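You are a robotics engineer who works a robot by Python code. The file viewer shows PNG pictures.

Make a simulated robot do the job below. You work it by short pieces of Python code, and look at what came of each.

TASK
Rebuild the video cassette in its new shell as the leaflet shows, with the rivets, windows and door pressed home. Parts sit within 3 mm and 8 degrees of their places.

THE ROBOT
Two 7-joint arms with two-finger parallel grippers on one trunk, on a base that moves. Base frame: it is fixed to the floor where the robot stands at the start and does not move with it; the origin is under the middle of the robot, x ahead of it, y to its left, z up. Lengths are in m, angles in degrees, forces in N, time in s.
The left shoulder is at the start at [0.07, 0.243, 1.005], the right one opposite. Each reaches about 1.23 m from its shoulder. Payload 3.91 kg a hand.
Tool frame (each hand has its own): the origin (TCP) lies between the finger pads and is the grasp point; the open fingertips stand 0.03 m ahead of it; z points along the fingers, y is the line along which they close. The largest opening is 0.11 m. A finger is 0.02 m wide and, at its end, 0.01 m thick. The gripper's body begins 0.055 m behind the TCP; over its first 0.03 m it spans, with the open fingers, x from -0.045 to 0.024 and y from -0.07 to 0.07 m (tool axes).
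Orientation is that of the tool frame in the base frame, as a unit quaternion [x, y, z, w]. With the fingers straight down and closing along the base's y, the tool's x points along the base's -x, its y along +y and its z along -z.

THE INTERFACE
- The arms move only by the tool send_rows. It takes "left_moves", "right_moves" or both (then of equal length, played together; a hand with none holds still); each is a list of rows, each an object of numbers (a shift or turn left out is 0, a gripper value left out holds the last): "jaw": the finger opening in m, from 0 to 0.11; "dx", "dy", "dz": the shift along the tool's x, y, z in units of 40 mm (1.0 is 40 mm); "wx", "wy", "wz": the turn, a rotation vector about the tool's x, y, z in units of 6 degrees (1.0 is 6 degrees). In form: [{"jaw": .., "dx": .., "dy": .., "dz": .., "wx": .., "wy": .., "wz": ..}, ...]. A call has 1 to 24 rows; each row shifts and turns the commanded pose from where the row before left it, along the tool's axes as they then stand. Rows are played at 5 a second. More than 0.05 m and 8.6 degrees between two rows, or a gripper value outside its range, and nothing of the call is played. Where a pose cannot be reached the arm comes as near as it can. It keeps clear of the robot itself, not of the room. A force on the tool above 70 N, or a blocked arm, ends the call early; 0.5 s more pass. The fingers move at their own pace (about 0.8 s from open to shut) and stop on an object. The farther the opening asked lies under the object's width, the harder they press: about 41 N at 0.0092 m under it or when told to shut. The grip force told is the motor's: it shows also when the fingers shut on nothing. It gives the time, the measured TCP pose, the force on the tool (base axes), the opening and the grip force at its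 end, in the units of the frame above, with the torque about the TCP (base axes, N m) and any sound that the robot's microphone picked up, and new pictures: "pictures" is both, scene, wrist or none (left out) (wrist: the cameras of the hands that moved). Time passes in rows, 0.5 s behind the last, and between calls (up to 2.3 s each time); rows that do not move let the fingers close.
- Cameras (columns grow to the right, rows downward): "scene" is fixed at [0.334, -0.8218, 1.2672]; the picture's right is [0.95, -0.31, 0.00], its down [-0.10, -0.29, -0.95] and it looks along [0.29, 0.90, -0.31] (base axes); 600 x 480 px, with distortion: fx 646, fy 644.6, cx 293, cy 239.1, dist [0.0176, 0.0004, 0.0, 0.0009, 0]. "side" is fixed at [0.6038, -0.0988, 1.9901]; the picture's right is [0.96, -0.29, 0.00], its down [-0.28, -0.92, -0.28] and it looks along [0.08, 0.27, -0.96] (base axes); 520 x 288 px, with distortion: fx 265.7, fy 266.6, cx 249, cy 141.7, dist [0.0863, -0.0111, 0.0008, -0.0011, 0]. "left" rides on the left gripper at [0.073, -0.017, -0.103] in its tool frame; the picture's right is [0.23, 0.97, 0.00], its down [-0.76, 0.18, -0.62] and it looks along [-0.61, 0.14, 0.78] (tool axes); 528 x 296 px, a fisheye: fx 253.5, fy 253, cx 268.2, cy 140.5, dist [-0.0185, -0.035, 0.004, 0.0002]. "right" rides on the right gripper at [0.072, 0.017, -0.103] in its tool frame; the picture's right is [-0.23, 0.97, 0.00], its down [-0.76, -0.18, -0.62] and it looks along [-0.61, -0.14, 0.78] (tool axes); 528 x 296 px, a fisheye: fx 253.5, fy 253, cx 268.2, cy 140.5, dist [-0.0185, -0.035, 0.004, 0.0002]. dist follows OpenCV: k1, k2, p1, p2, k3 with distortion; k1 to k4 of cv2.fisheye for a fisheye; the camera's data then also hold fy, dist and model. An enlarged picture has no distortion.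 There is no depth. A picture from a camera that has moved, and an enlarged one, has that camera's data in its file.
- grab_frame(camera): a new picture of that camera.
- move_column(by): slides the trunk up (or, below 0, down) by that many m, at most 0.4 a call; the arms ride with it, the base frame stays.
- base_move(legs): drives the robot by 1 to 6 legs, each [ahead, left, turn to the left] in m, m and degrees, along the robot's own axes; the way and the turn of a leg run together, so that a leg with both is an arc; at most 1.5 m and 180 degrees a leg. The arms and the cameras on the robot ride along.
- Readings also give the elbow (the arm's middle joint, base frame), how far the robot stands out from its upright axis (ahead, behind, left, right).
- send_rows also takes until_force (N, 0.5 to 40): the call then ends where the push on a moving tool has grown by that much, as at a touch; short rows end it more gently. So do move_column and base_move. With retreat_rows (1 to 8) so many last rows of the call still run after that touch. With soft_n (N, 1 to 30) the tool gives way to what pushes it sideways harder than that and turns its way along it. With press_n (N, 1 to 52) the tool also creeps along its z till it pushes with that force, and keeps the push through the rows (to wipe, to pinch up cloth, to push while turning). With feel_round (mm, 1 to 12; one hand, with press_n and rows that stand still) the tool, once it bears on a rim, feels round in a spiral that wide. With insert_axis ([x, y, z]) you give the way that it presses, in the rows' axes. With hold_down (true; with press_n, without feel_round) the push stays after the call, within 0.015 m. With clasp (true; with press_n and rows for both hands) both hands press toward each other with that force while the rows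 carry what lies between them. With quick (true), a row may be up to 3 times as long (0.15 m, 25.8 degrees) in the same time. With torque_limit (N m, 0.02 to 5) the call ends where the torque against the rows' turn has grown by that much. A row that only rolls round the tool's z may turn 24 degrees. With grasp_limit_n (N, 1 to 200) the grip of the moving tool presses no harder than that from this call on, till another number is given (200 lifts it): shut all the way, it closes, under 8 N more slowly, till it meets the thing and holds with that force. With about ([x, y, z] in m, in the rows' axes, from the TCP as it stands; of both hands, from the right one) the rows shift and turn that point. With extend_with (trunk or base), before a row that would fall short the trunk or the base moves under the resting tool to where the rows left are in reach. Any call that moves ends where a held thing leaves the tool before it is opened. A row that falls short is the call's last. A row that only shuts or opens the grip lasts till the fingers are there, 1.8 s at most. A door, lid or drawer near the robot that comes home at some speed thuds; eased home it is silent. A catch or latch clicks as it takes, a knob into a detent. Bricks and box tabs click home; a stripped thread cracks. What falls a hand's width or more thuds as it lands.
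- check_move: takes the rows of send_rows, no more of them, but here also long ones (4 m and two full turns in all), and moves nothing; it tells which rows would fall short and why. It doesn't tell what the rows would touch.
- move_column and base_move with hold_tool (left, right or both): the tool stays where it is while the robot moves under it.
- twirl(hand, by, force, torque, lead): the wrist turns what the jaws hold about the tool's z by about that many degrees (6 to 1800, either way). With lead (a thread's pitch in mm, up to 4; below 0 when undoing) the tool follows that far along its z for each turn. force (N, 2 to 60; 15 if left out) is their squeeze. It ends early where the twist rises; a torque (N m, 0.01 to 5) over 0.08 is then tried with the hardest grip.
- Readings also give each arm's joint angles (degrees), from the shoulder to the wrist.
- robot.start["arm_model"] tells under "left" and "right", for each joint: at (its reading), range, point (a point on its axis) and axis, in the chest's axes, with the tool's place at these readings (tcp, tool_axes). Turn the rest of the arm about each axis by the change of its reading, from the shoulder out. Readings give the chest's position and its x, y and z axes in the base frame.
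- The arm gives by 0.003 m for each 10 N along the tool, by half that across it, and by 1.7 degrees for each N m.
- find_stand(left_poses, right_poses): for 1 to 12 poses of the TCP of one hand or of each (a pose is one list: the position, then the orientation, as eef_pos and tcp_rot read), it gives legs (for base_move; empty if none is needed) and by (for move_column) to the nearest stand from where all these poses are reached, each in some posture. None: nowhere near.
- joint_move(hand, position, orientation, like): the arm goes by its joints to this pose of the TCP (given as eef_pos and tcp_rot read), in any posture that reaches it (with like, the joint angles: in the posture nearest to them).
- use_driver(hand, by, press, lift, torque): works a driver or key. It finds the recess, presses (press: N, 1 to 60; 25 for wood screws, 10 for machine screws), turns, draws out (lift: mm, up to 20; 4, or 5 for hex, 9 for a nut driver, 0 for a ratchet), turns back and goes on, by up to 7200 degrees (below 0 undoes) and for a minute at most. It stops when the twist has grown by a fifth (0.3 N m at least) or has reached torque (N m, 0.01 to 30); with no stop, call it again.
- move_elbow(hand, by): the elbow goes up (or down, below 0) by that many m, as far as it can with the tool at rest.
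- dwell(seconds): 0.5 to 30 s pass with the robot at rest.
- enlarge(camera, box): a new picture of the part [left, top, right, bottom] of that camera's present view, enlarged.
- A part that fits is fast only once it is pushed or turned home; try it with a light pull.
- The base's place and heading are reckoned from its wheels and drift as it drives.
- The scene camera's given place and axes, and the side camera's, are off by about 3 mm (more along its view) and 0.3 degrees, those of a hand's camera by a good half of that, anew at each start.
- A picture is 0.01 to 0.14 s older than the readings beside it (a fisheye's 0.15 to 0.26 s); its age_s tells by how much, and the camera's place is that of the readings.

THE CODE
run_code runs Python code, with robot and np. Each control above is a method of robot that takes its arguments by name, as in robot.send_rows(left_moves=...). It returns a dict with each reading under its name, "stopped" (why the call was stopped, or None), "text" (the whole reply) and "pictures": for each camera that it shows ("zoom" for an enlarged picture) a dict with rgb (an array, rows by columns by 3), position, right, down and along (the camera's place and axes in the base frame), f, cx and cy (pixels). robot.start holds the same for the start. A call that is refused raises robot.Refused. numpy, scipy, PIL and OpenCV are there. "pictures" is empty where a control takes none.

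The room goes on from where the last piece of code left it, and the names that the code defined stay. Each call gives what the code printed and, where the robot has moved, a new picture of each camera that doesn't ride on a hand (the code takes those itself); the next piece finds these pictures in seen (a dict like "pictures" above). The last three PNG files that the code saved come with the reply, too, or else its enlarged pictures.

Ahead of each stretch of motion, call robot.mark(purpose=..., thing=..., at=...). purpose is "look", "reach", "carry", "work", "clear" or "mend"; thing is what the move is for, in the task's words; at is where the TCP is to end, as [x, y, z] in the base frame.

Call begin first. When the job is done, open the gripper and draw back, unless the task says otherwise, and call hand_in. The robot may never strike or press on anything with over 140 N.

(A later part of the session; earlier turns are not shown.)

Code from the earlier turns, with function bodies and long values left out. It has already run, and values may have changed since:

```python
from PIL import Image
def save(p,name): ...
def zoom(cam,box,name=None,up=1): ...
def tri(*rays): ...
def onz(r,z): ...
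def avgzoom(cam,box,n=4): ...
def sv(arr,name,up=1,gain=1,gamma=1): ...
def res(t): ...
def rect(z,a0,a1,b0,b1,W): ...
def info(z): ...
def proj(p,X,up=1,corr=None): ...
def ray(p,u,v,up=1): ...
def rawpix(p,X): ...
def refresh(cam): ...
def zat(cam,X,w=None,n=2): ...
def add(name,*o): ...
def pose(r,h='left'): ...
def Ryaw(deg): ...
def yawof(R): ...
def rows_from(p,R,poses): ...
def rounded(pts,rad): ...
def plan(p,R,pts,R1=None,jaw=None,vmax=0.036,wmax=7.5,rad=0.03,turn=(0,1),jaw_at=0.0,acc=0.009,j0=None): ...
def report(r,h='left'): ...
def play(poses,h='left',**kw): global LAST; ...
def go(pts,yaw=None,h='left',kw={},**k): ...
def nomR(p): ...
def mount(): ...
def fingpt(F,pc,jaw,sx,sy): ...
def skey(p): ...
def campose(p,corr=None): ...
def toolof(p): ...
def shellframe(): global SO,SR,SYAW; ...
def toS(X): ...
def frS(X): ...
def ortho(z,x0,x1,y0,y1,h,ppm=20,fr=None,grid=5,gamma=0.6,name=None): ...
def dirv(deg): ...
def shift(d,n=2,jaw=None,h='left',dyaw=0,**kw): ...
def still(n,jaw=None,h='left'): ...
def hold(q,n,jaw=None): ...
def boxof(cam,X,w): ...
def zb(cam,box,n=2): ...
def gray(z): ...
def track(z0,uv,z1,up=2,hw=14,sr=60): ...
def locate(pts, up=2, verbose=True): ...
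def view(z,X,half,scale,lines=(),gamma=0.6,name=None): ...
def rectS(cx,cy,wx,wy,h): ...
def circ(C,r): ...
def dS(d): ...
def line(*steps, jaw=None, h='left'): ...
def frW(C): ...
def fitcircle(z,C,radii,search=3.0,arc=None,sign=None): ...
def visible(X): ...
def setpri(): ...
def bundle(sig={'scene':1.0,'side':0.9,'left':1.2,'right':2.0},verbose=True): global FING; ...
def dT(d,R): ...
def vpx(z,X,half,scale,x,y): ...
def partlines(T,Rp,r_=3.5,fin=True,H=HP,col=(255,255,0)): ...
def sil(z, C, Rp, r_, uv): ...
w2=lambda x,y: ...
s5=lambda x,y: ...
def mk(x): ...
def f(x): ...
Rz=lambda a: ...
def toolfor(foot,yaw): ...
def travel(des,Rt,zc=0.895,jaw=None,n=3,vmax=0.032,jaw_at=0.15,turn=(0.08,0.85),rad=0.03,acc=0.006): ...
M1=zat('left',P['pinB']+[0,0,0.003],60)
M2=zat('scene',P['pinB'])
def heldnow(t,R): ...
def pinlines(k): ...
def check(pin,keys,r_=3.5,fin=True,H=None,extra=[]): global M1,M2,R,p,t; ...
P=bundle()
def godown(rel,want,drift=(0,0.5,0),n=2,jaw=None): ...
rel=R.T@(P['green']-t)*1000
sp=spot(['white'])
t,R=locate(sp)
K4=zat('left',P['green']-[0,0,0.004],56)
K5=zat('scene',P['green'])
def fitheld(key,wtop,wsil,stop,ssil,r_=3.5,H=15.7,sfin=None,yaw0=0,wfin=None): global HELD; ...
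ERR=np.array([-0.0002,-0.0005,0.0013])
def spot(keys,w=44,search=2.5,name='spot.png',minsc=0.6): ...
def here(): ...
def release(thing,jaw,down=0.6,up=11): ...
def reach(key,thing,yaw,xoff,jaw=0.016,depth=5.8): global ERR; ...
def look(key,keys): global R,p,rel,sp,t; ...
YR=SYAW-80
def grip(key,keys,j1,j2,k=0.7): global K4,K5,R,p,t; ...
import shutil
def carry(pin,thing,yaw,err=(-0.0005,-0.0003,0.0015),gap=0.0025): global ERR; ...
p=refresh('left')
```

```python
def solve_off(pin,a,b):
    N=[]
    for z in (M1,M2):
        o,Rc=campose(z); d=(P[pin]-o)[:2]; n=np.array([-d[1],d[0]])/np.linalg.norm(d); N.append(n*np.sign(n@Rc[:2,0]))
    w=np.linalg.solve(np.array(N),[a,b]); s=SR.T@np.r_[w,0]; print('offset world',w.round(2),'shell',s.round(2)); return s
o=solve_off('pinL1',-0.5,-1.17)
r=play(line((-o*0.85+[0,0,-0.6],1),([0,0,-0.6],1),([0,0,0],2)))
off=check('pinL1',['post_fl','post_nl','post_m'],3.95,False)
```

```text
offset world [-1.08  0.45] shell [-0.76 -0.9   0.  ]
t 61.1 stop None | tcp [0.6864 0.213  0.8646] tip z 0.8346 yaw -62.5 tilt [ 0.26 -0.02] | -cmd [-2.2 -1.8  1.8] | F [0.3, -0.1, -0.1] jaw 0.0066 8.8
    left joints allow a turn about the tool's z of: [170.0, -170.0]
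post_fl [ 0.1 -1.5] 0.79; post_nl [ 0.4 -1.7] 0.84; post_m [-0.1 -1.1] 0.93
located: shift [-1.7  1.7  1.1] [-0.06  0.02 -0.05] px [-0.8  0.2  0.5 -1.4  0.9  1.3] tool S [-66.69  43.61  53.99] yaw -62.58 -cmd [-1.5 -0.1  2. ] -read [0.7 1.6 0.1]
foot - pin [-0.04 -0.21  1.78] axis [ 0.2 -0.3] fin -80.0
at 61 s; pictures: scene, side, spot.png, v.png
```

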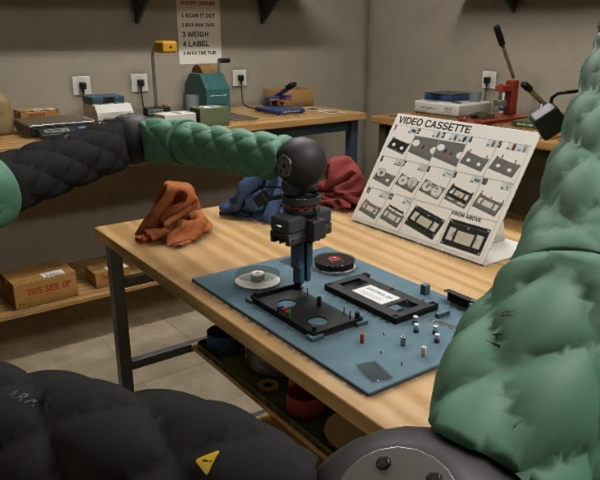

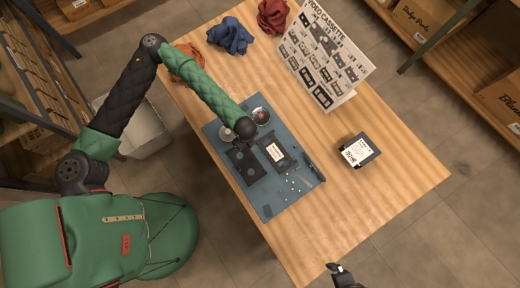

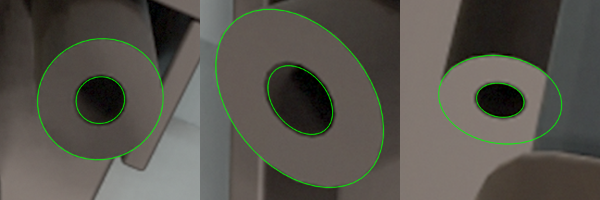

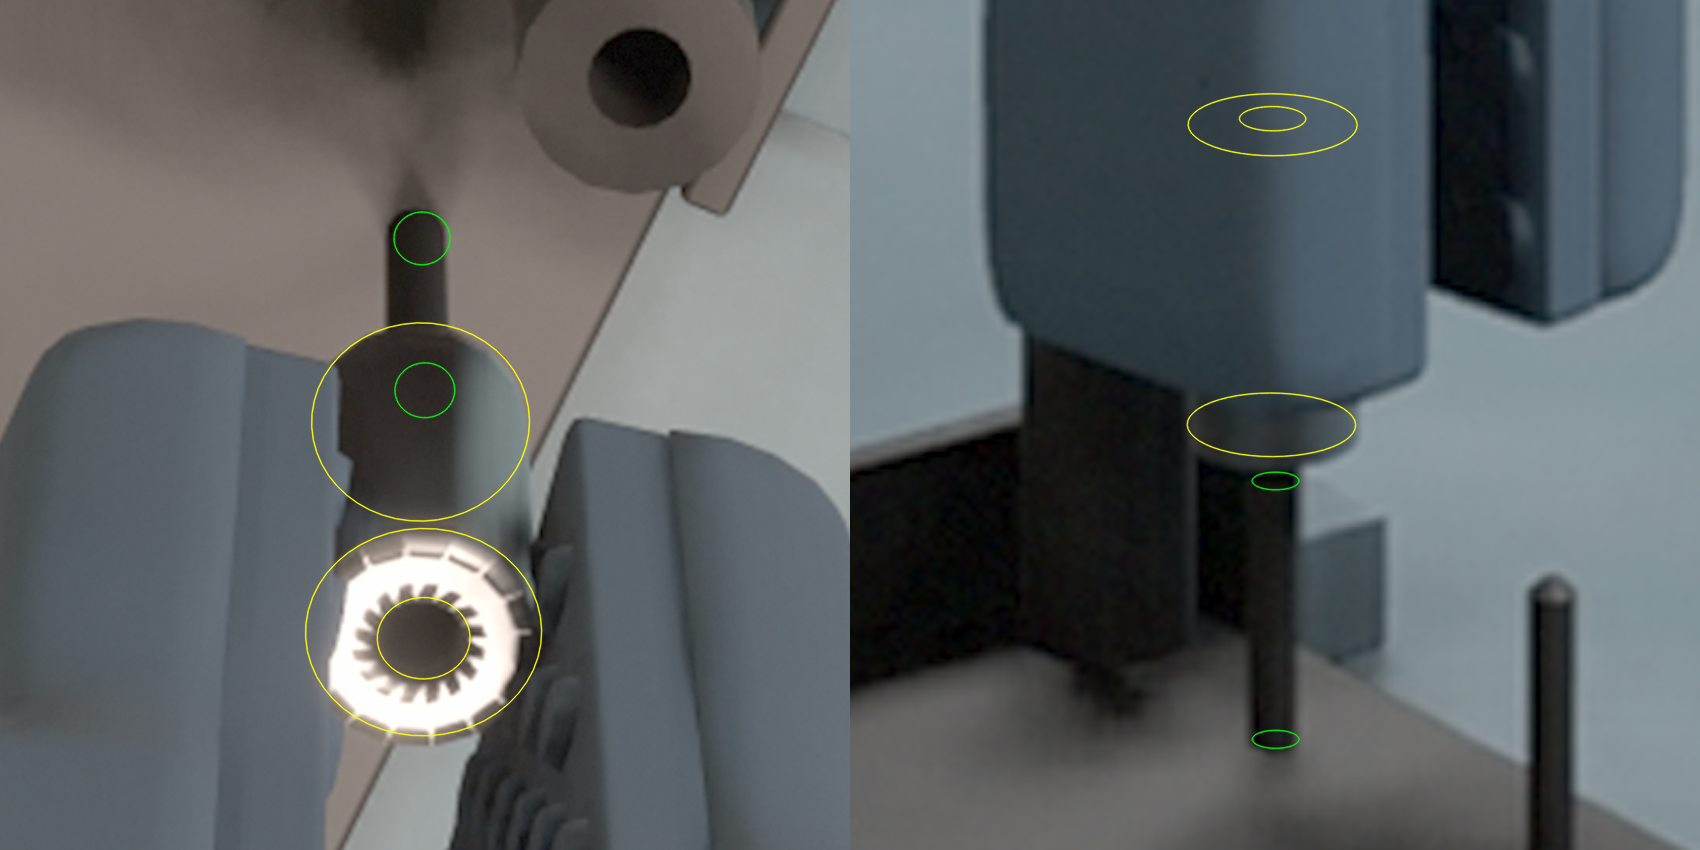

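```python
def insert(total,trim=(0,0),F=3.5):
    return play(line(([trim[0],trim[1],-0.3],1),([0,0,-2.7],3),([0,0,-(total-4.6)],5),([0,0,-1.6],2),([0,0,0],1)),until_force=F)
r=insert(14.7,(0.1,0.1))
off=check('pinL1',['post_fl','post_nl'],3.95,False)
```

```text
t 63.7 stop None | tcp [0.6865 0.2139 0.8501] tip z 0.8201 yaw -62.5 tilt [ 0.26 -0.02] | -cmd [-2.2 -0.8  2. ] | F [0.2, 0.1, 0.2] jaw 0.0066 8.3
    left joints allow a turn about the tool's z of: [170.0, -170.0]
post_fl [ 0.2 -0.9] 0.72; post_nl [ 0.1 -0.8] 0.79
located: shift [-1.7  1.2  0.3] [-0.01  0.07  0.02] px [ 0.2 -0.3 -0.1  0.2] tool S [-66.33  43.78  38.86] yaw -62.52 -cmd [-1.4 -0.4  1.5] -read [ 0.8  0.5 -0.5]
foot - pin [  0.32  -0.09 -13.35] axis [ 0.2 -0.3] fin -79.9
at 64 s; pictures: scene, side, spot.png, v.png
```

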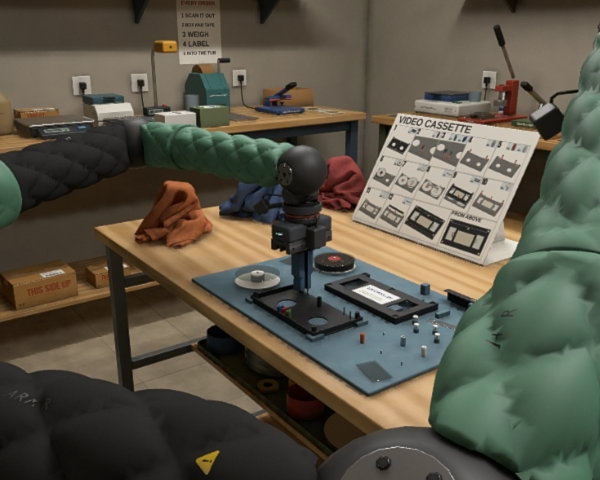

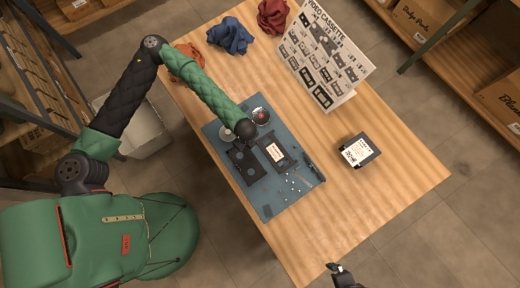

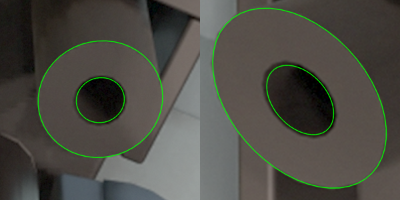

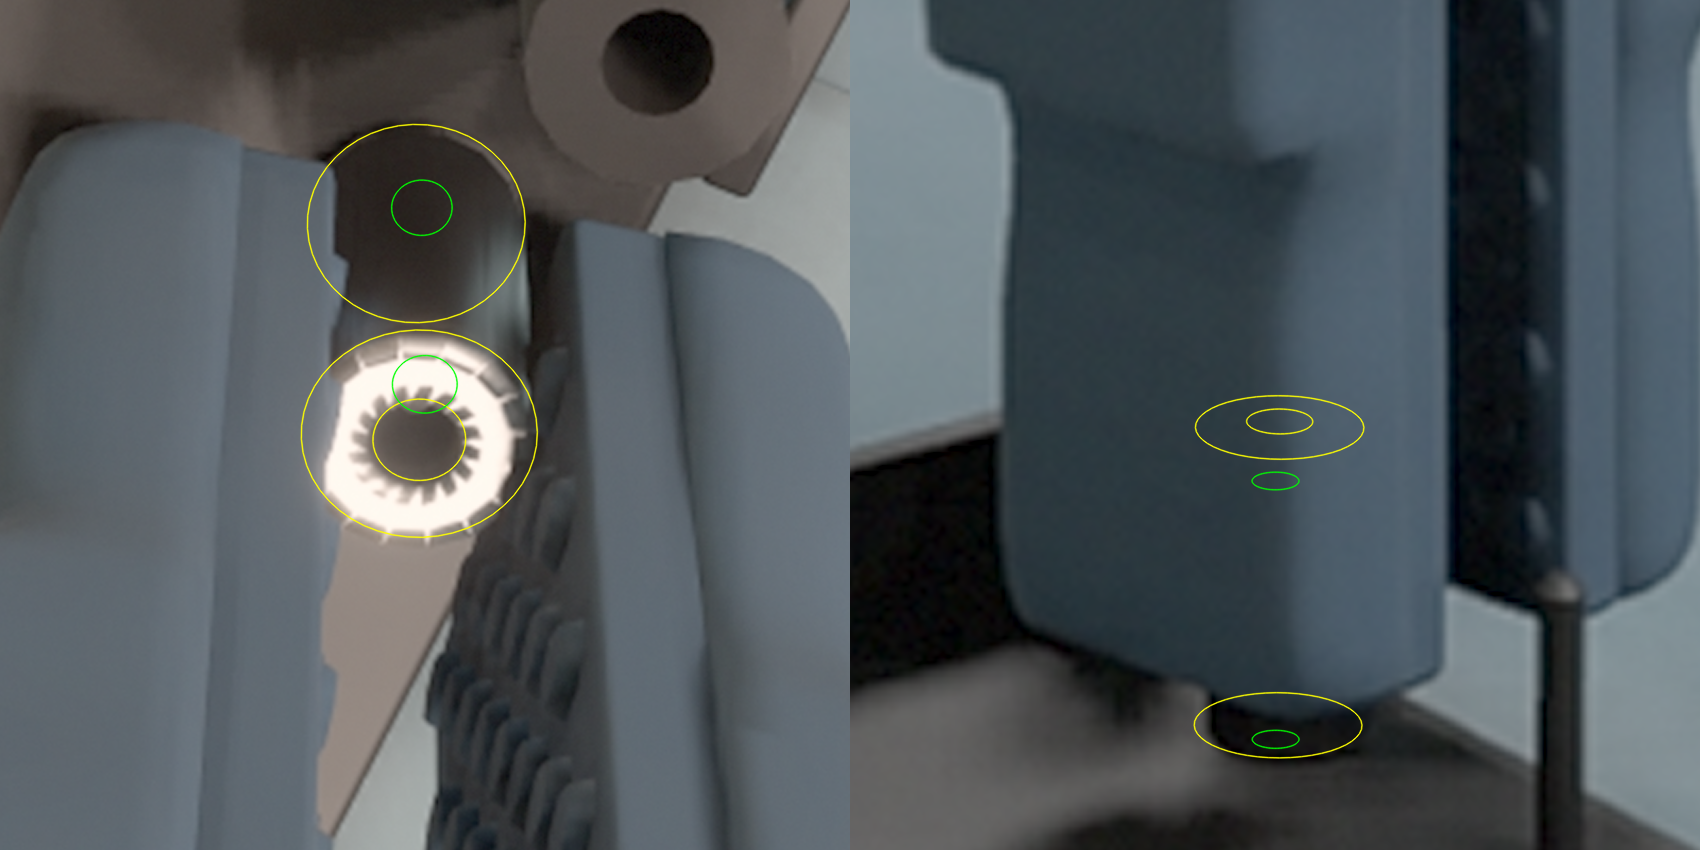

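```python
RF=zat('left',[0.80,0.315,0.822],90); sv(RF['rgb'],'rf.png',2,gamma=0.7)
r=release('steel roller',0.0118,0)
r=reach('steel2','steel roller',YR,-2.5)
p=refresh('left'); sv(p['rgb'],'w.png',2)
look('steel2',['orange','riv2','riv1','riv3'])
```

```text
t 65.1 stop None | tcp [0.6873 0.2141 0.8595] tip z 0.8295 yaw -62.5 tilt [0.31 0.08] | -cmd [-1.4 -0.6  0.4] | F [-0.7, -0.6, -0.1] jaw 0.0117 0.1
    left joints allow a turn about the tool's z of: [170.0, -170.0]
t 68.6 stop None | tcp [ 0.7675 -0.024   0.858 ] tip z 0.8280 yaw -62.5 tilt [0.31 0.08] | -cmd [-1.3 -0.2 -0.5] | F [-0.4, -0.6, -0.1] jaw 0.0154 0.0
    left joints allow a turn about the tool's z of: [180.0, -160.0]
steel2 [0.3 0.5] 0.61; orange [0.4 0.3] 0.78; riv2 [0.3 0.4] 0.29; riv1 [0.3 0.4] 0.31; riv3 [0.2 0.4] 0.29
located: shift [-1.2 -0.1  0.3] [-0.05  0.01 -0.  ] px [-0.4  0.5  0.4 -0.3 -0.5 -0.  -0.3 -0.2  0.7  0.3] tool S [185.64  49.01  47.34] yaw -62.56 -cmd [-1.1 -0.8 -0.4] -read [ 0.2 -0.5  0.1]
in tool [-2.31  0.51 34.3 ]
at 69 s; pictures: scene, side, rf.png, w.png, spot.png
```

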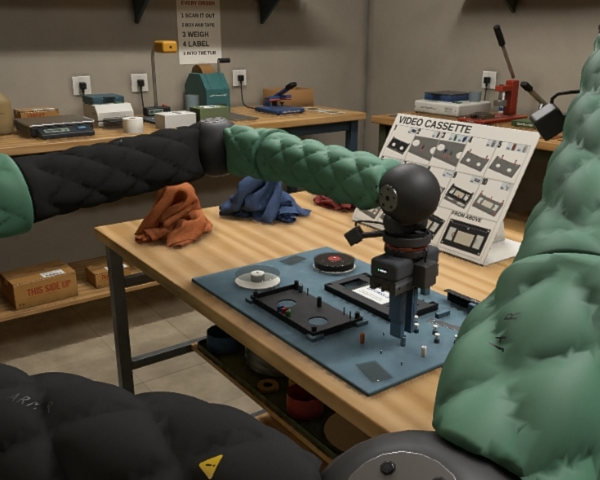

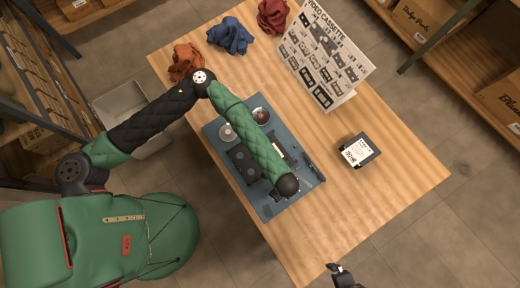

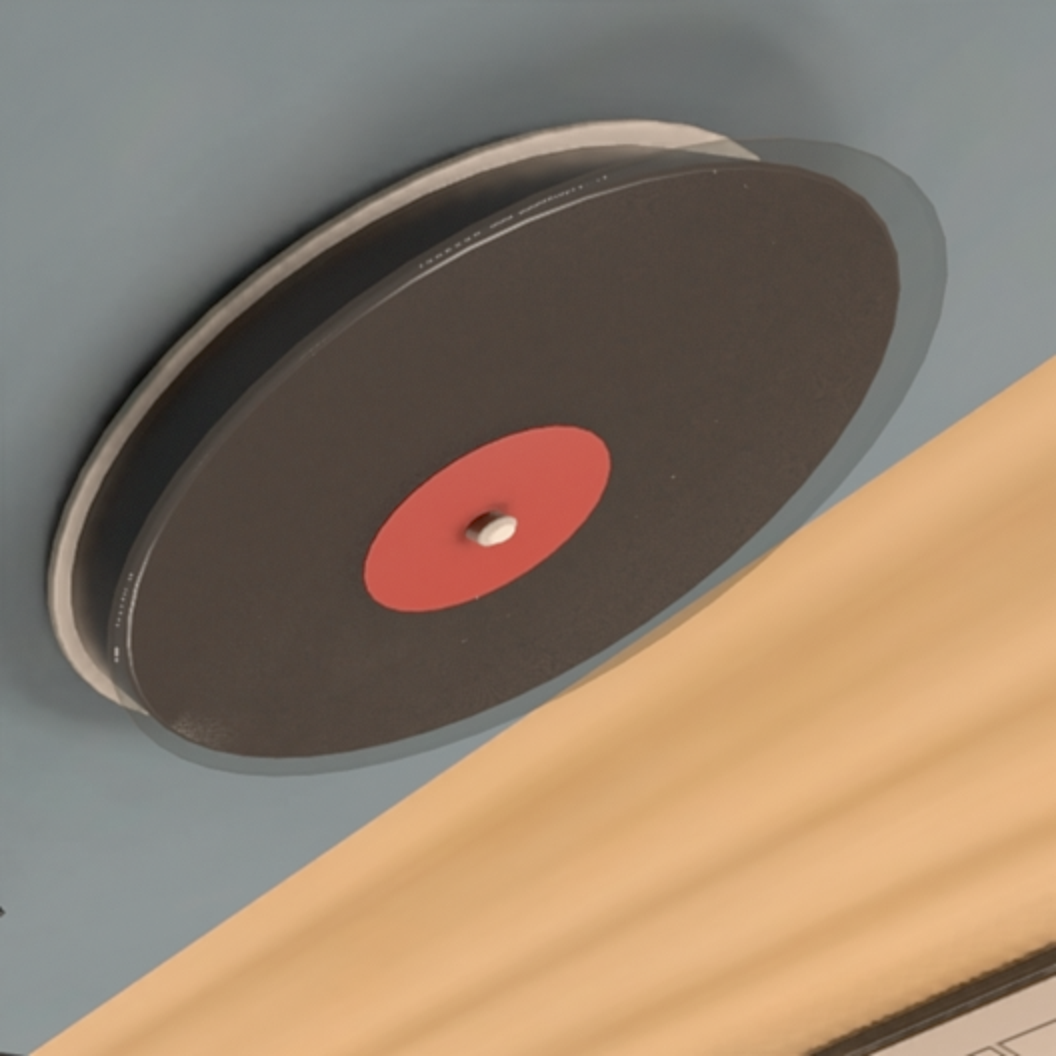

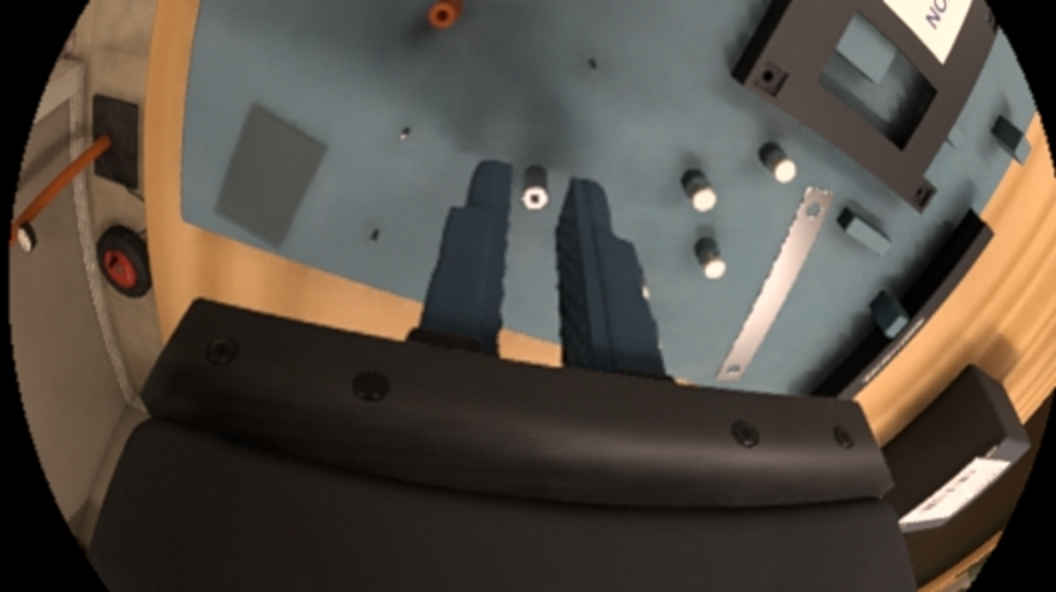

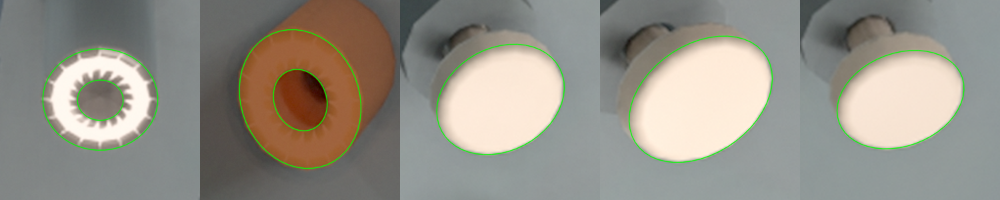

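```python
for k,o in zip(['steel2','orange','riv2','riv1','riv3'],sp): add(k,(o[0],o[2],o[3],2))
SP1=zat('left',P['sprhole'],44); SP2=zat('left',P['sprhole2'],44); RV=zat('left',P['riv2']-[0,0,.006],44)
Image.fromarray(np.hstack([(np.clip(z['rgb']/255,0,1)**0.8*255).astype(np.uint8) for z in(SP1,SP2,RV)])).save('sp.png')
def downgrip(key,want,keys,j1,j2,drift=(0,0.2,0)):
    global p,t,R,K4,K5
    d=dT([rel[0]-want[0],rel[1]-want[1],0],R)-SR.T@np.array(drift,float); d[2]=0; dz=-(rel[2]-want[2])
    r=play(line((d+[0,0,-1.5],1),([0,0,(dz+1.5)*0.8],2),([0,0,(dz+1.5)*0.2],1),([0,0,0],1,j1),([0,0,0],3,j2)))
    p,t,R=here(); sp=spot(keys,name=None); t,R=locate(sp)
    K4=zat('left',P[key]-[0,0,0.004],56); sv(K4['rgb'],'k4.png',2,gamma=0.6)
    K5=zat('scene',P[key]); view(K5,P[key],90,5,name='k5.png')
downgrip('steel2',(-2.5,0,23.3),['orange','riv2','riv1','riv3'],0.0115,0.0043)
```

```text
t 70.7 stop None | tcp [ 0.7694 -0.0251  0.848 ] tip z 0.8180 yaw -62.5 tilt [0.02 0.26] | -cmd [ 0.3 -1.5  0.5] | F [-0.7, -0.1, 0.5] jaw 0.0061 35.9
    left joints allow a turn about the tool's z of: [180.0, -160.0]
orange [ 0.8 -1. ] 0.78; riv2 [ 0.8 -0.8] 0.29; riv1 [ 0.8 -0.8] 0.31; riv3 [ 0.7 -0.8] 0.29
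located: shift [-1.6  1.7  0.3] [ 0.04  0.06 -0.09] px [ 0.2 -0.6 -0.6  0.3 -0.4 -0.1  0.7  0.4] tool S [186.21  50.12  37.02] yaw -62.54 -cmd [-0.2 -1.2  0.3] -read [-0.4  0.4 -0.3]
at 71 s; pictures: scene, side, sp.png, k4.png, k5.png
```

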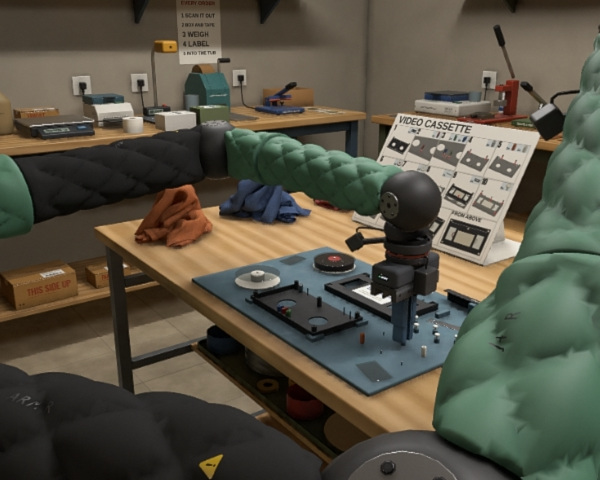

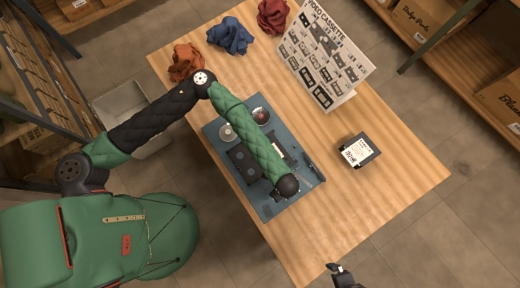

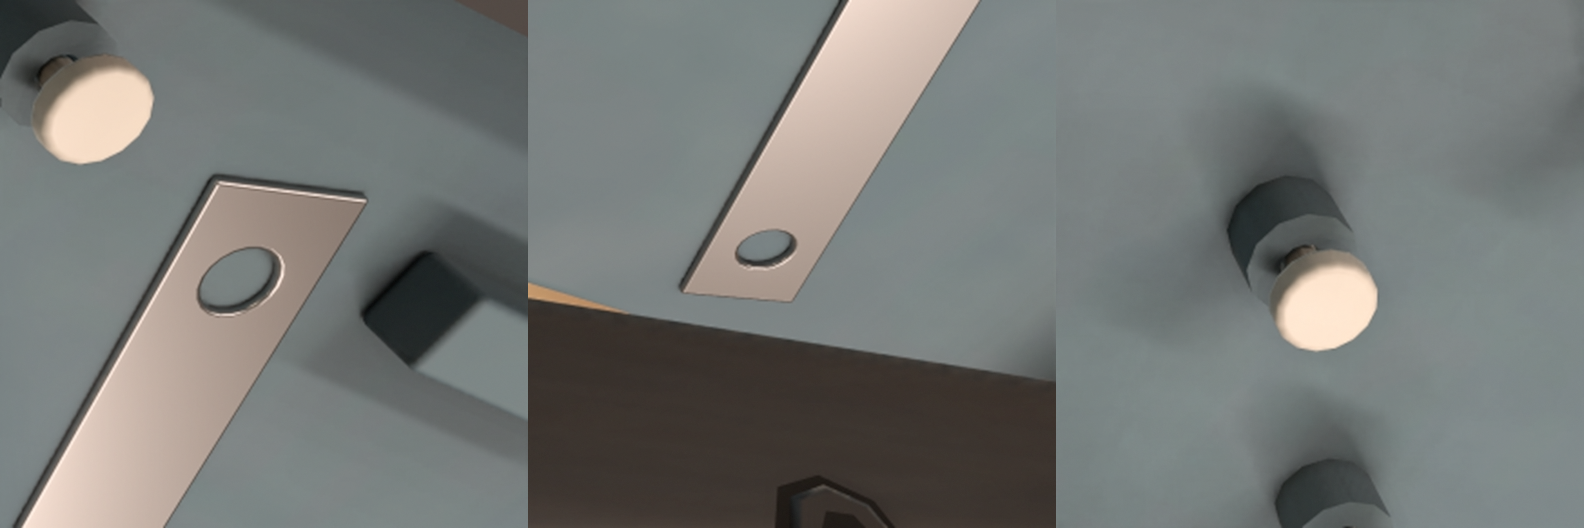

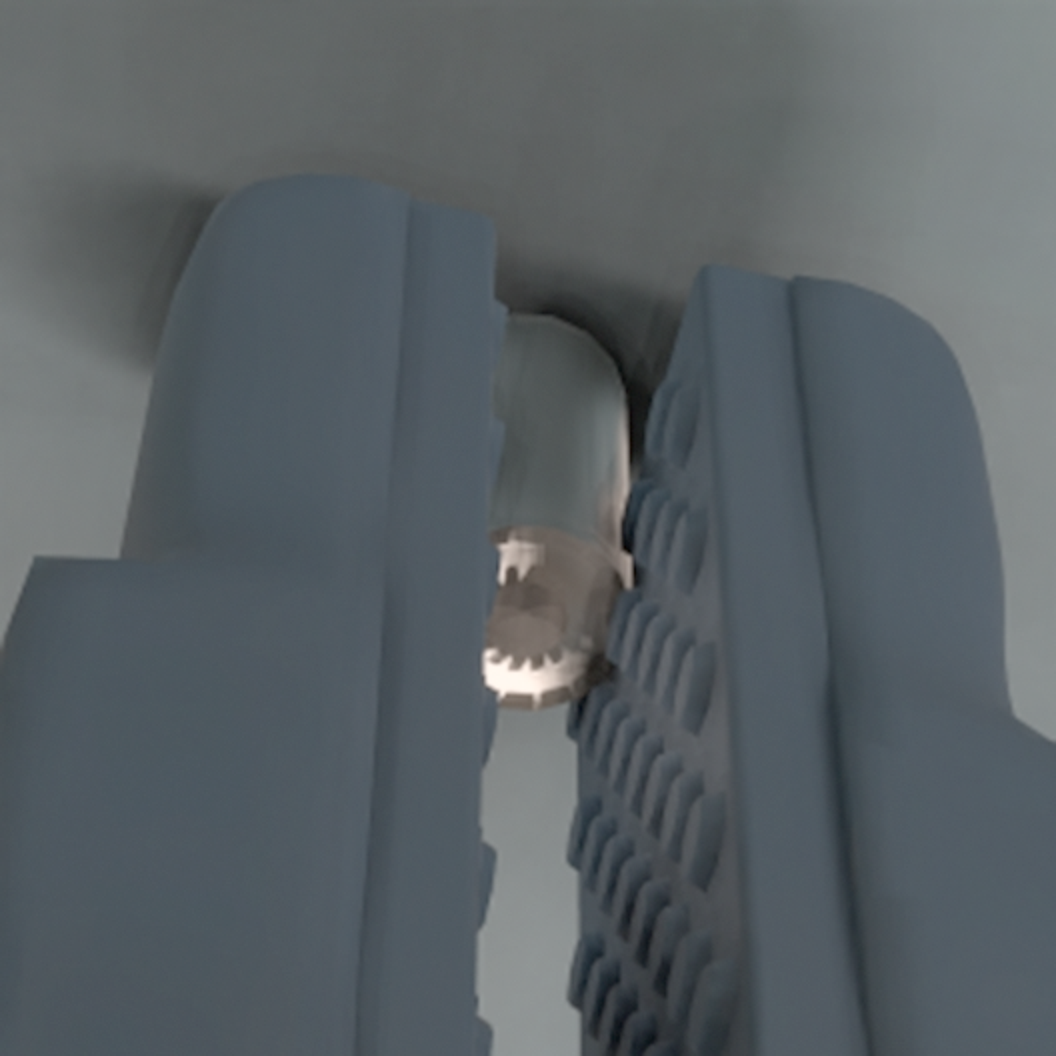

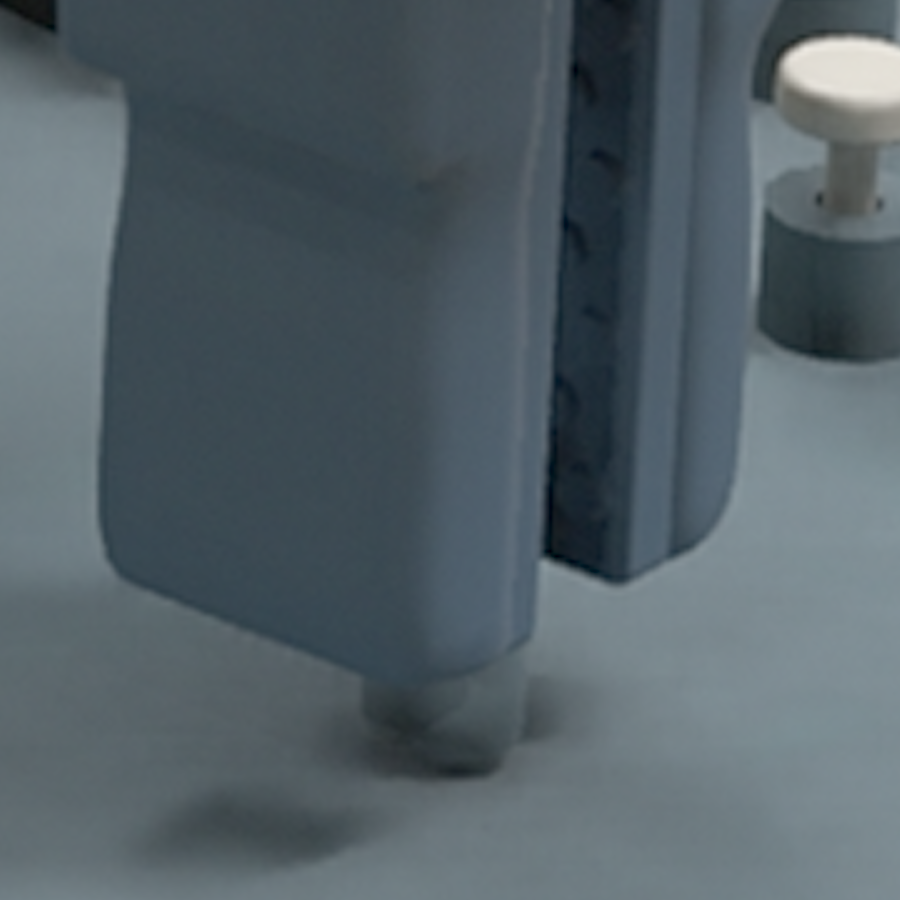

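```python
fitheld('steel2',(521,617),[(525,313),(560,319),(600,342),(622,375)],None,[(359,725),(523,735),(440,764)],r_=3.95,yaw0=yawof(R))
shutil.copy('v.png','v0.png')
r=carry('pinR1','steel roller',YR,err=(-0.0012,-0.0002,0.001),gap=0.0028)
p=refresh('left'); sv(p['rgb'],'w.png',2)
off=check('pinR1',['post_nr','post_m','post_fr'],3.95,False)
```

```text
[  0.5642  -0.6461   0.4346   1.9542   0.7851 -62.5513] [ 0.  -0.1 -0.  -0.3  0.   0.3  0.8 -0.2 -0.   0.7  0.3 -0.   0.6]
top in tool [-2.502  -0.1711 23.5229] foot [-1.9761 -0.1665 39.2141] fin rel -0.009728111087063951
t 73.6 stop None | tcp [0.7263 0.0869 0.8663] tip z 0.8363 yaw -62.5 tilt [ 0.78 -1.81] | -cmd [-1.   0.6  0.8] | F [0.5, 0.7, -0.2] jaw 0.0061 35.4
    left joints allow a turn about the tool's z of: [180.0, -160.0]
post_nr [ 0.6 -0.1] 0.94; post_m [ 1.9 -2.3] 0.11 REJ; post_fr [2.1 2.2] 0.26 REJ
located: shift [-1.6  0.3  0.2] [-0.06  0.01  0.03] px [-0.1 -0.1] tool S [67.12 42.99 55.59] yaw -62.58 -cmd [-0.8  0.5  0.8] -read [ 0.2 -0.1  0. ]
foot - pin [-0.58  0.49  2.6 ] axis [0.1 0. ] fin -80.0
at 74 s; pictures: scene, side, w.png, spot.png, v.png
```

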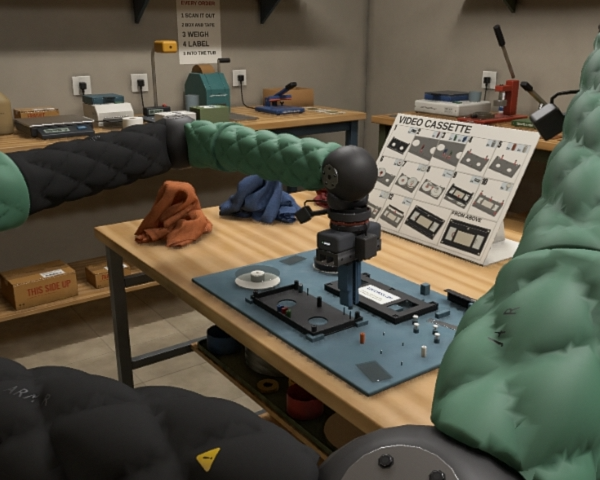

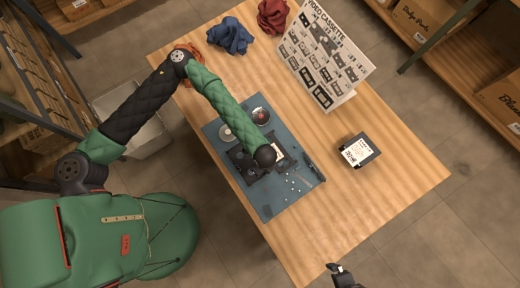

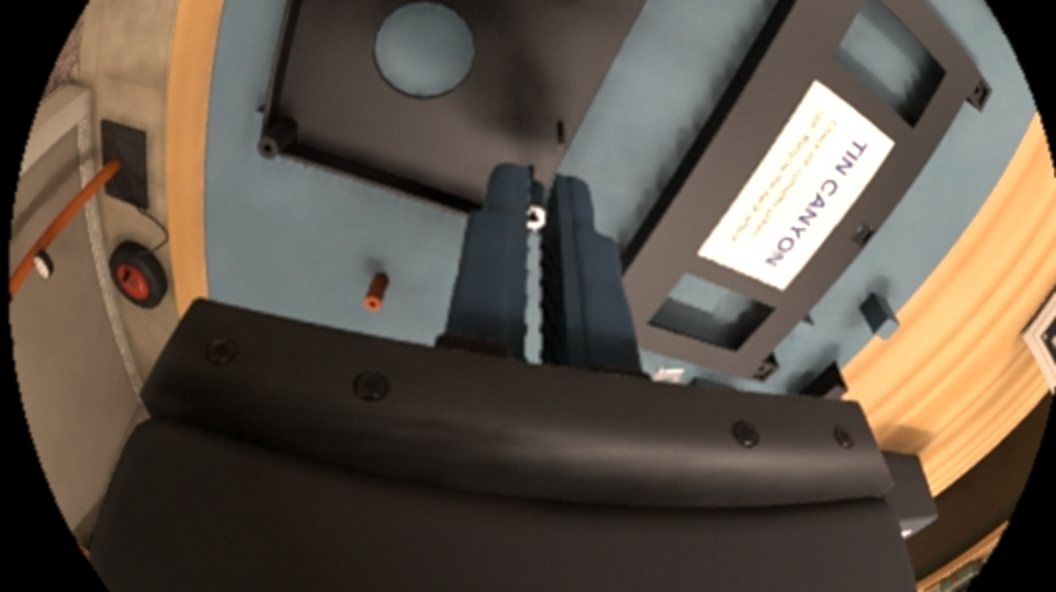

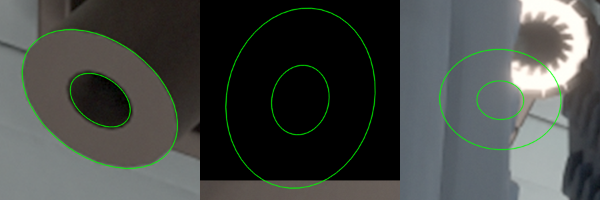

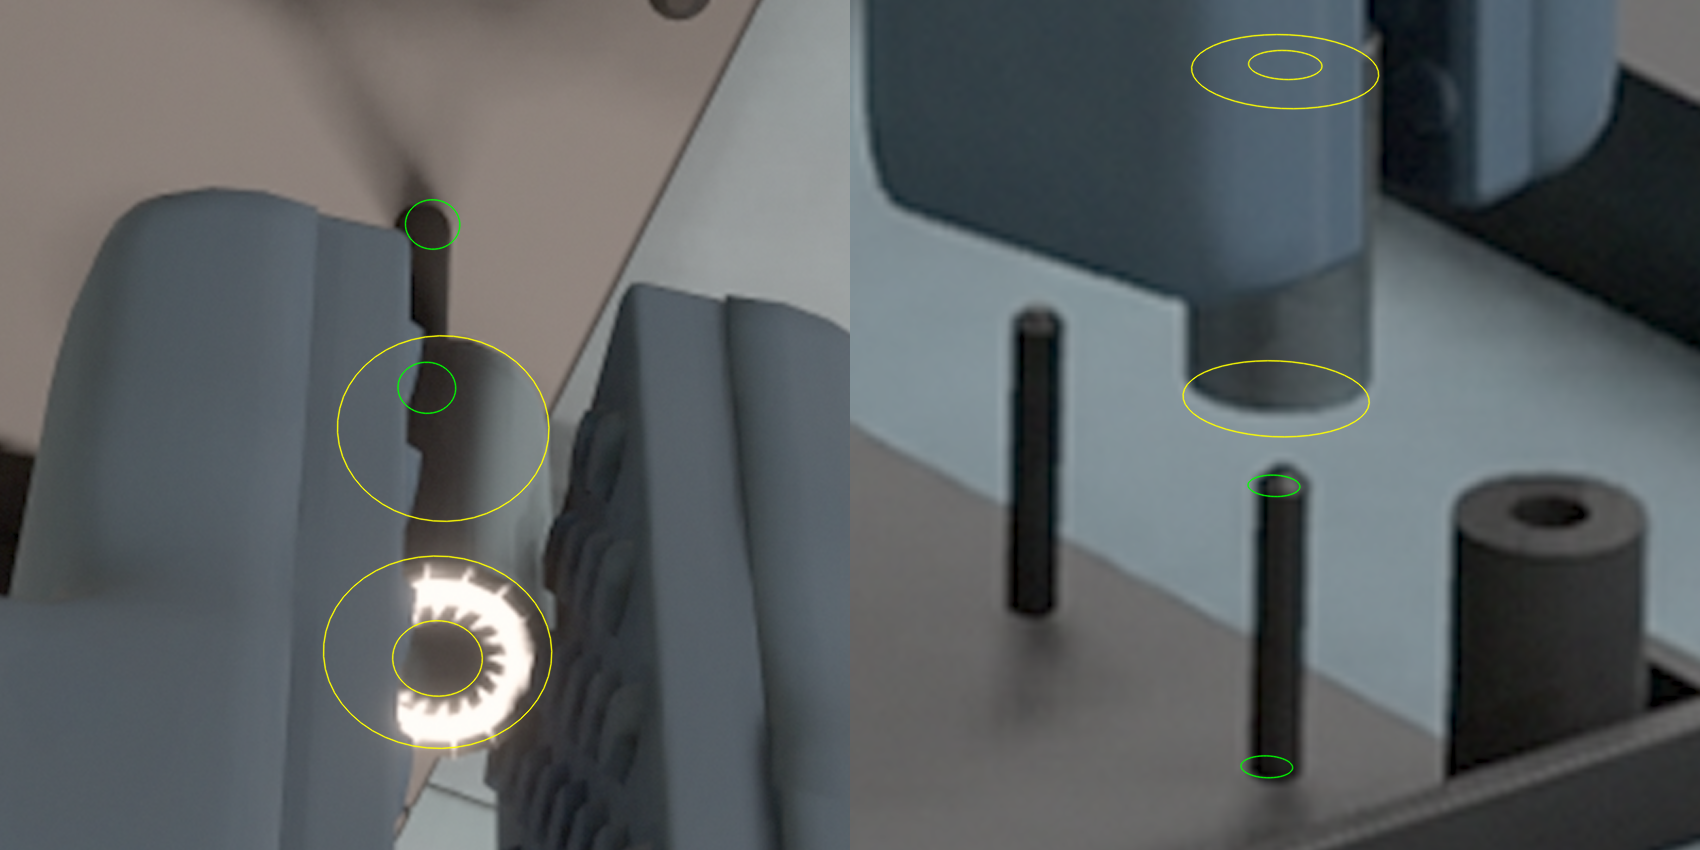

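```python
o=solve_off('pinR1',1.05,-0.28)
r=play(line((-o*0.85+[0,0,-1.2],1),([0,0,-1.2],1),([0,0,0],2)))
off=check('pinR1',['post_nr'],3.95,False)
```

```text
offset world [0.27 1.34] shell [-1.2   0.66  0.  ]
t 74.5 stop None | tcp [0.7255 0.0845 0.8635] tip z 0.8335 yaw -62.5 tilt [ 0.78 -1.81] | -cmd [-1.6 -0.6  0.4] | F [-0.7, -0.3, -0.6] jaw 0.0061 35.7
    left joints allow a turn about the tool's z of: [180.0, -160.0]
post_nr [ 0.1 -0.7] 0.93
located: shift [-1.5  0.2 -1.2] [-0.06  0.01 -0.01] px [ 0.1 -0.1] tool S [68.89 42.18 53.01] yaw -62.54 -cmd [-0.8 -0.3  0.6] -read [0.8 0.4 0.2]
foot - pin [ 1.17 -0.3   0.02] axis [0.1 0. ] fin -80.0
at 75 s; pictures: scene, side, spot.png, v.png
```

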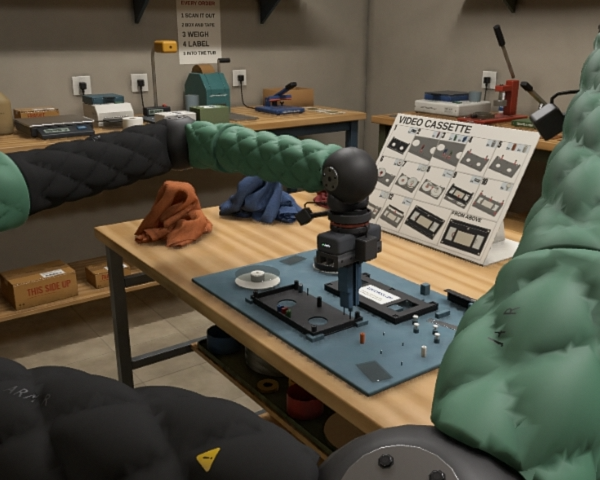

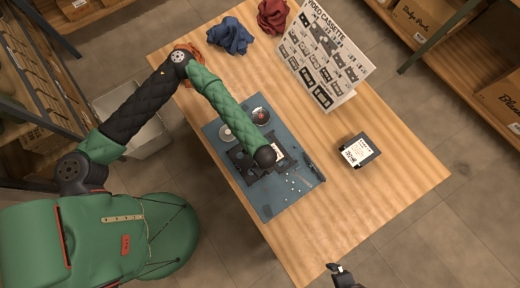

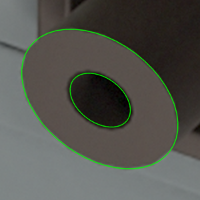

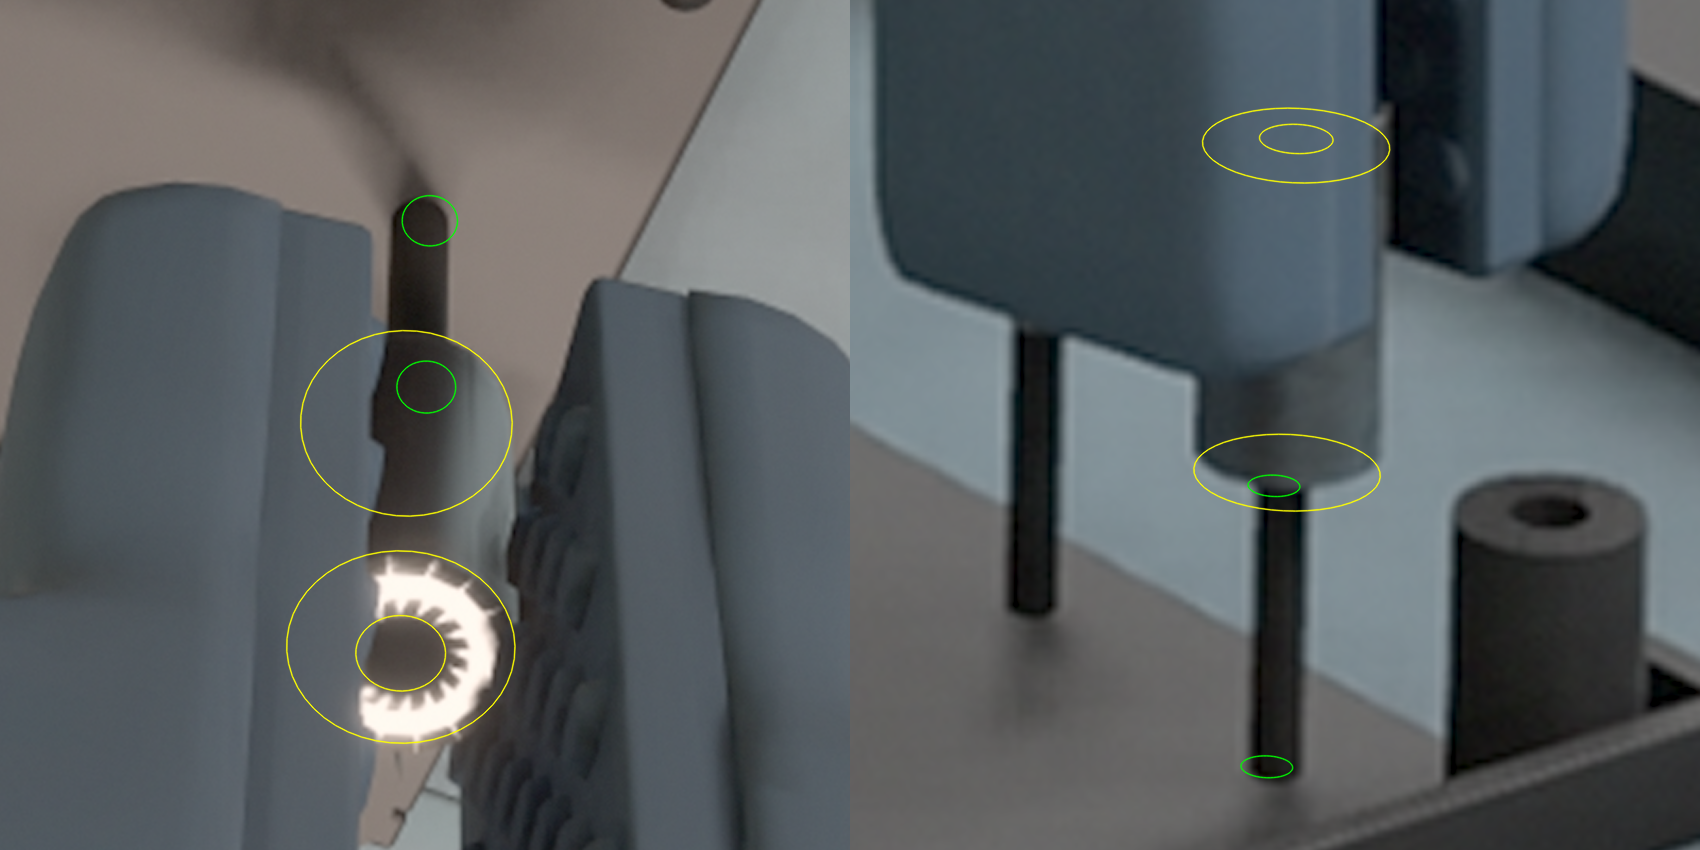

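```python
o=solve_off('pinR1',-0.32,0.2)
r=insert(14.5,-o[:2]*0.5)
off=check('pinR1',['post_nr'],3.95,False)
```

```text
offset world [ 0.  -0.5] shell [ 0.48 -0.15  0.  ]
t 76.0 stop stopped in row 5 (left hand): the force on the tool changed by as much as was asked; the commanded pose now lies on the row's line, as far along as the tool got | tcp [0.7259 0.0851 0.863 ] tip z 0.8330 yaw -62.4 tilt [ 0.74 -1.65] | -cmd [-1.2 -0.3 14.4] | F [-0.2, 1.8, 0.0] jaw 0.0061 35.1
    left joints allow a turn about the tool's z of: [180.0, -160.0]
    stopped in row 5 (left hand): the force on the tool changed by as much as was asked; the commanded pose now lies on the row's line, as far along as the tool got
post_nr [-0.3 -1.4] 0.94
located: shift [-0.6  1.5  0. ] [-0.03 -0.04  0.08] px [ 0.2 -0.2] tool S [68.52 42.76 51.36] yaw -62.52 -cmd [ 0.8  0.3 -0.9] -read [ 0.8  0.3 -0.9]
foot - pin [ 0.69  0.3  -1.64] axis [ 0.1 -0.2] fin -79.9
at 76 s; pictures: scene, side, spot.png, v.png
```

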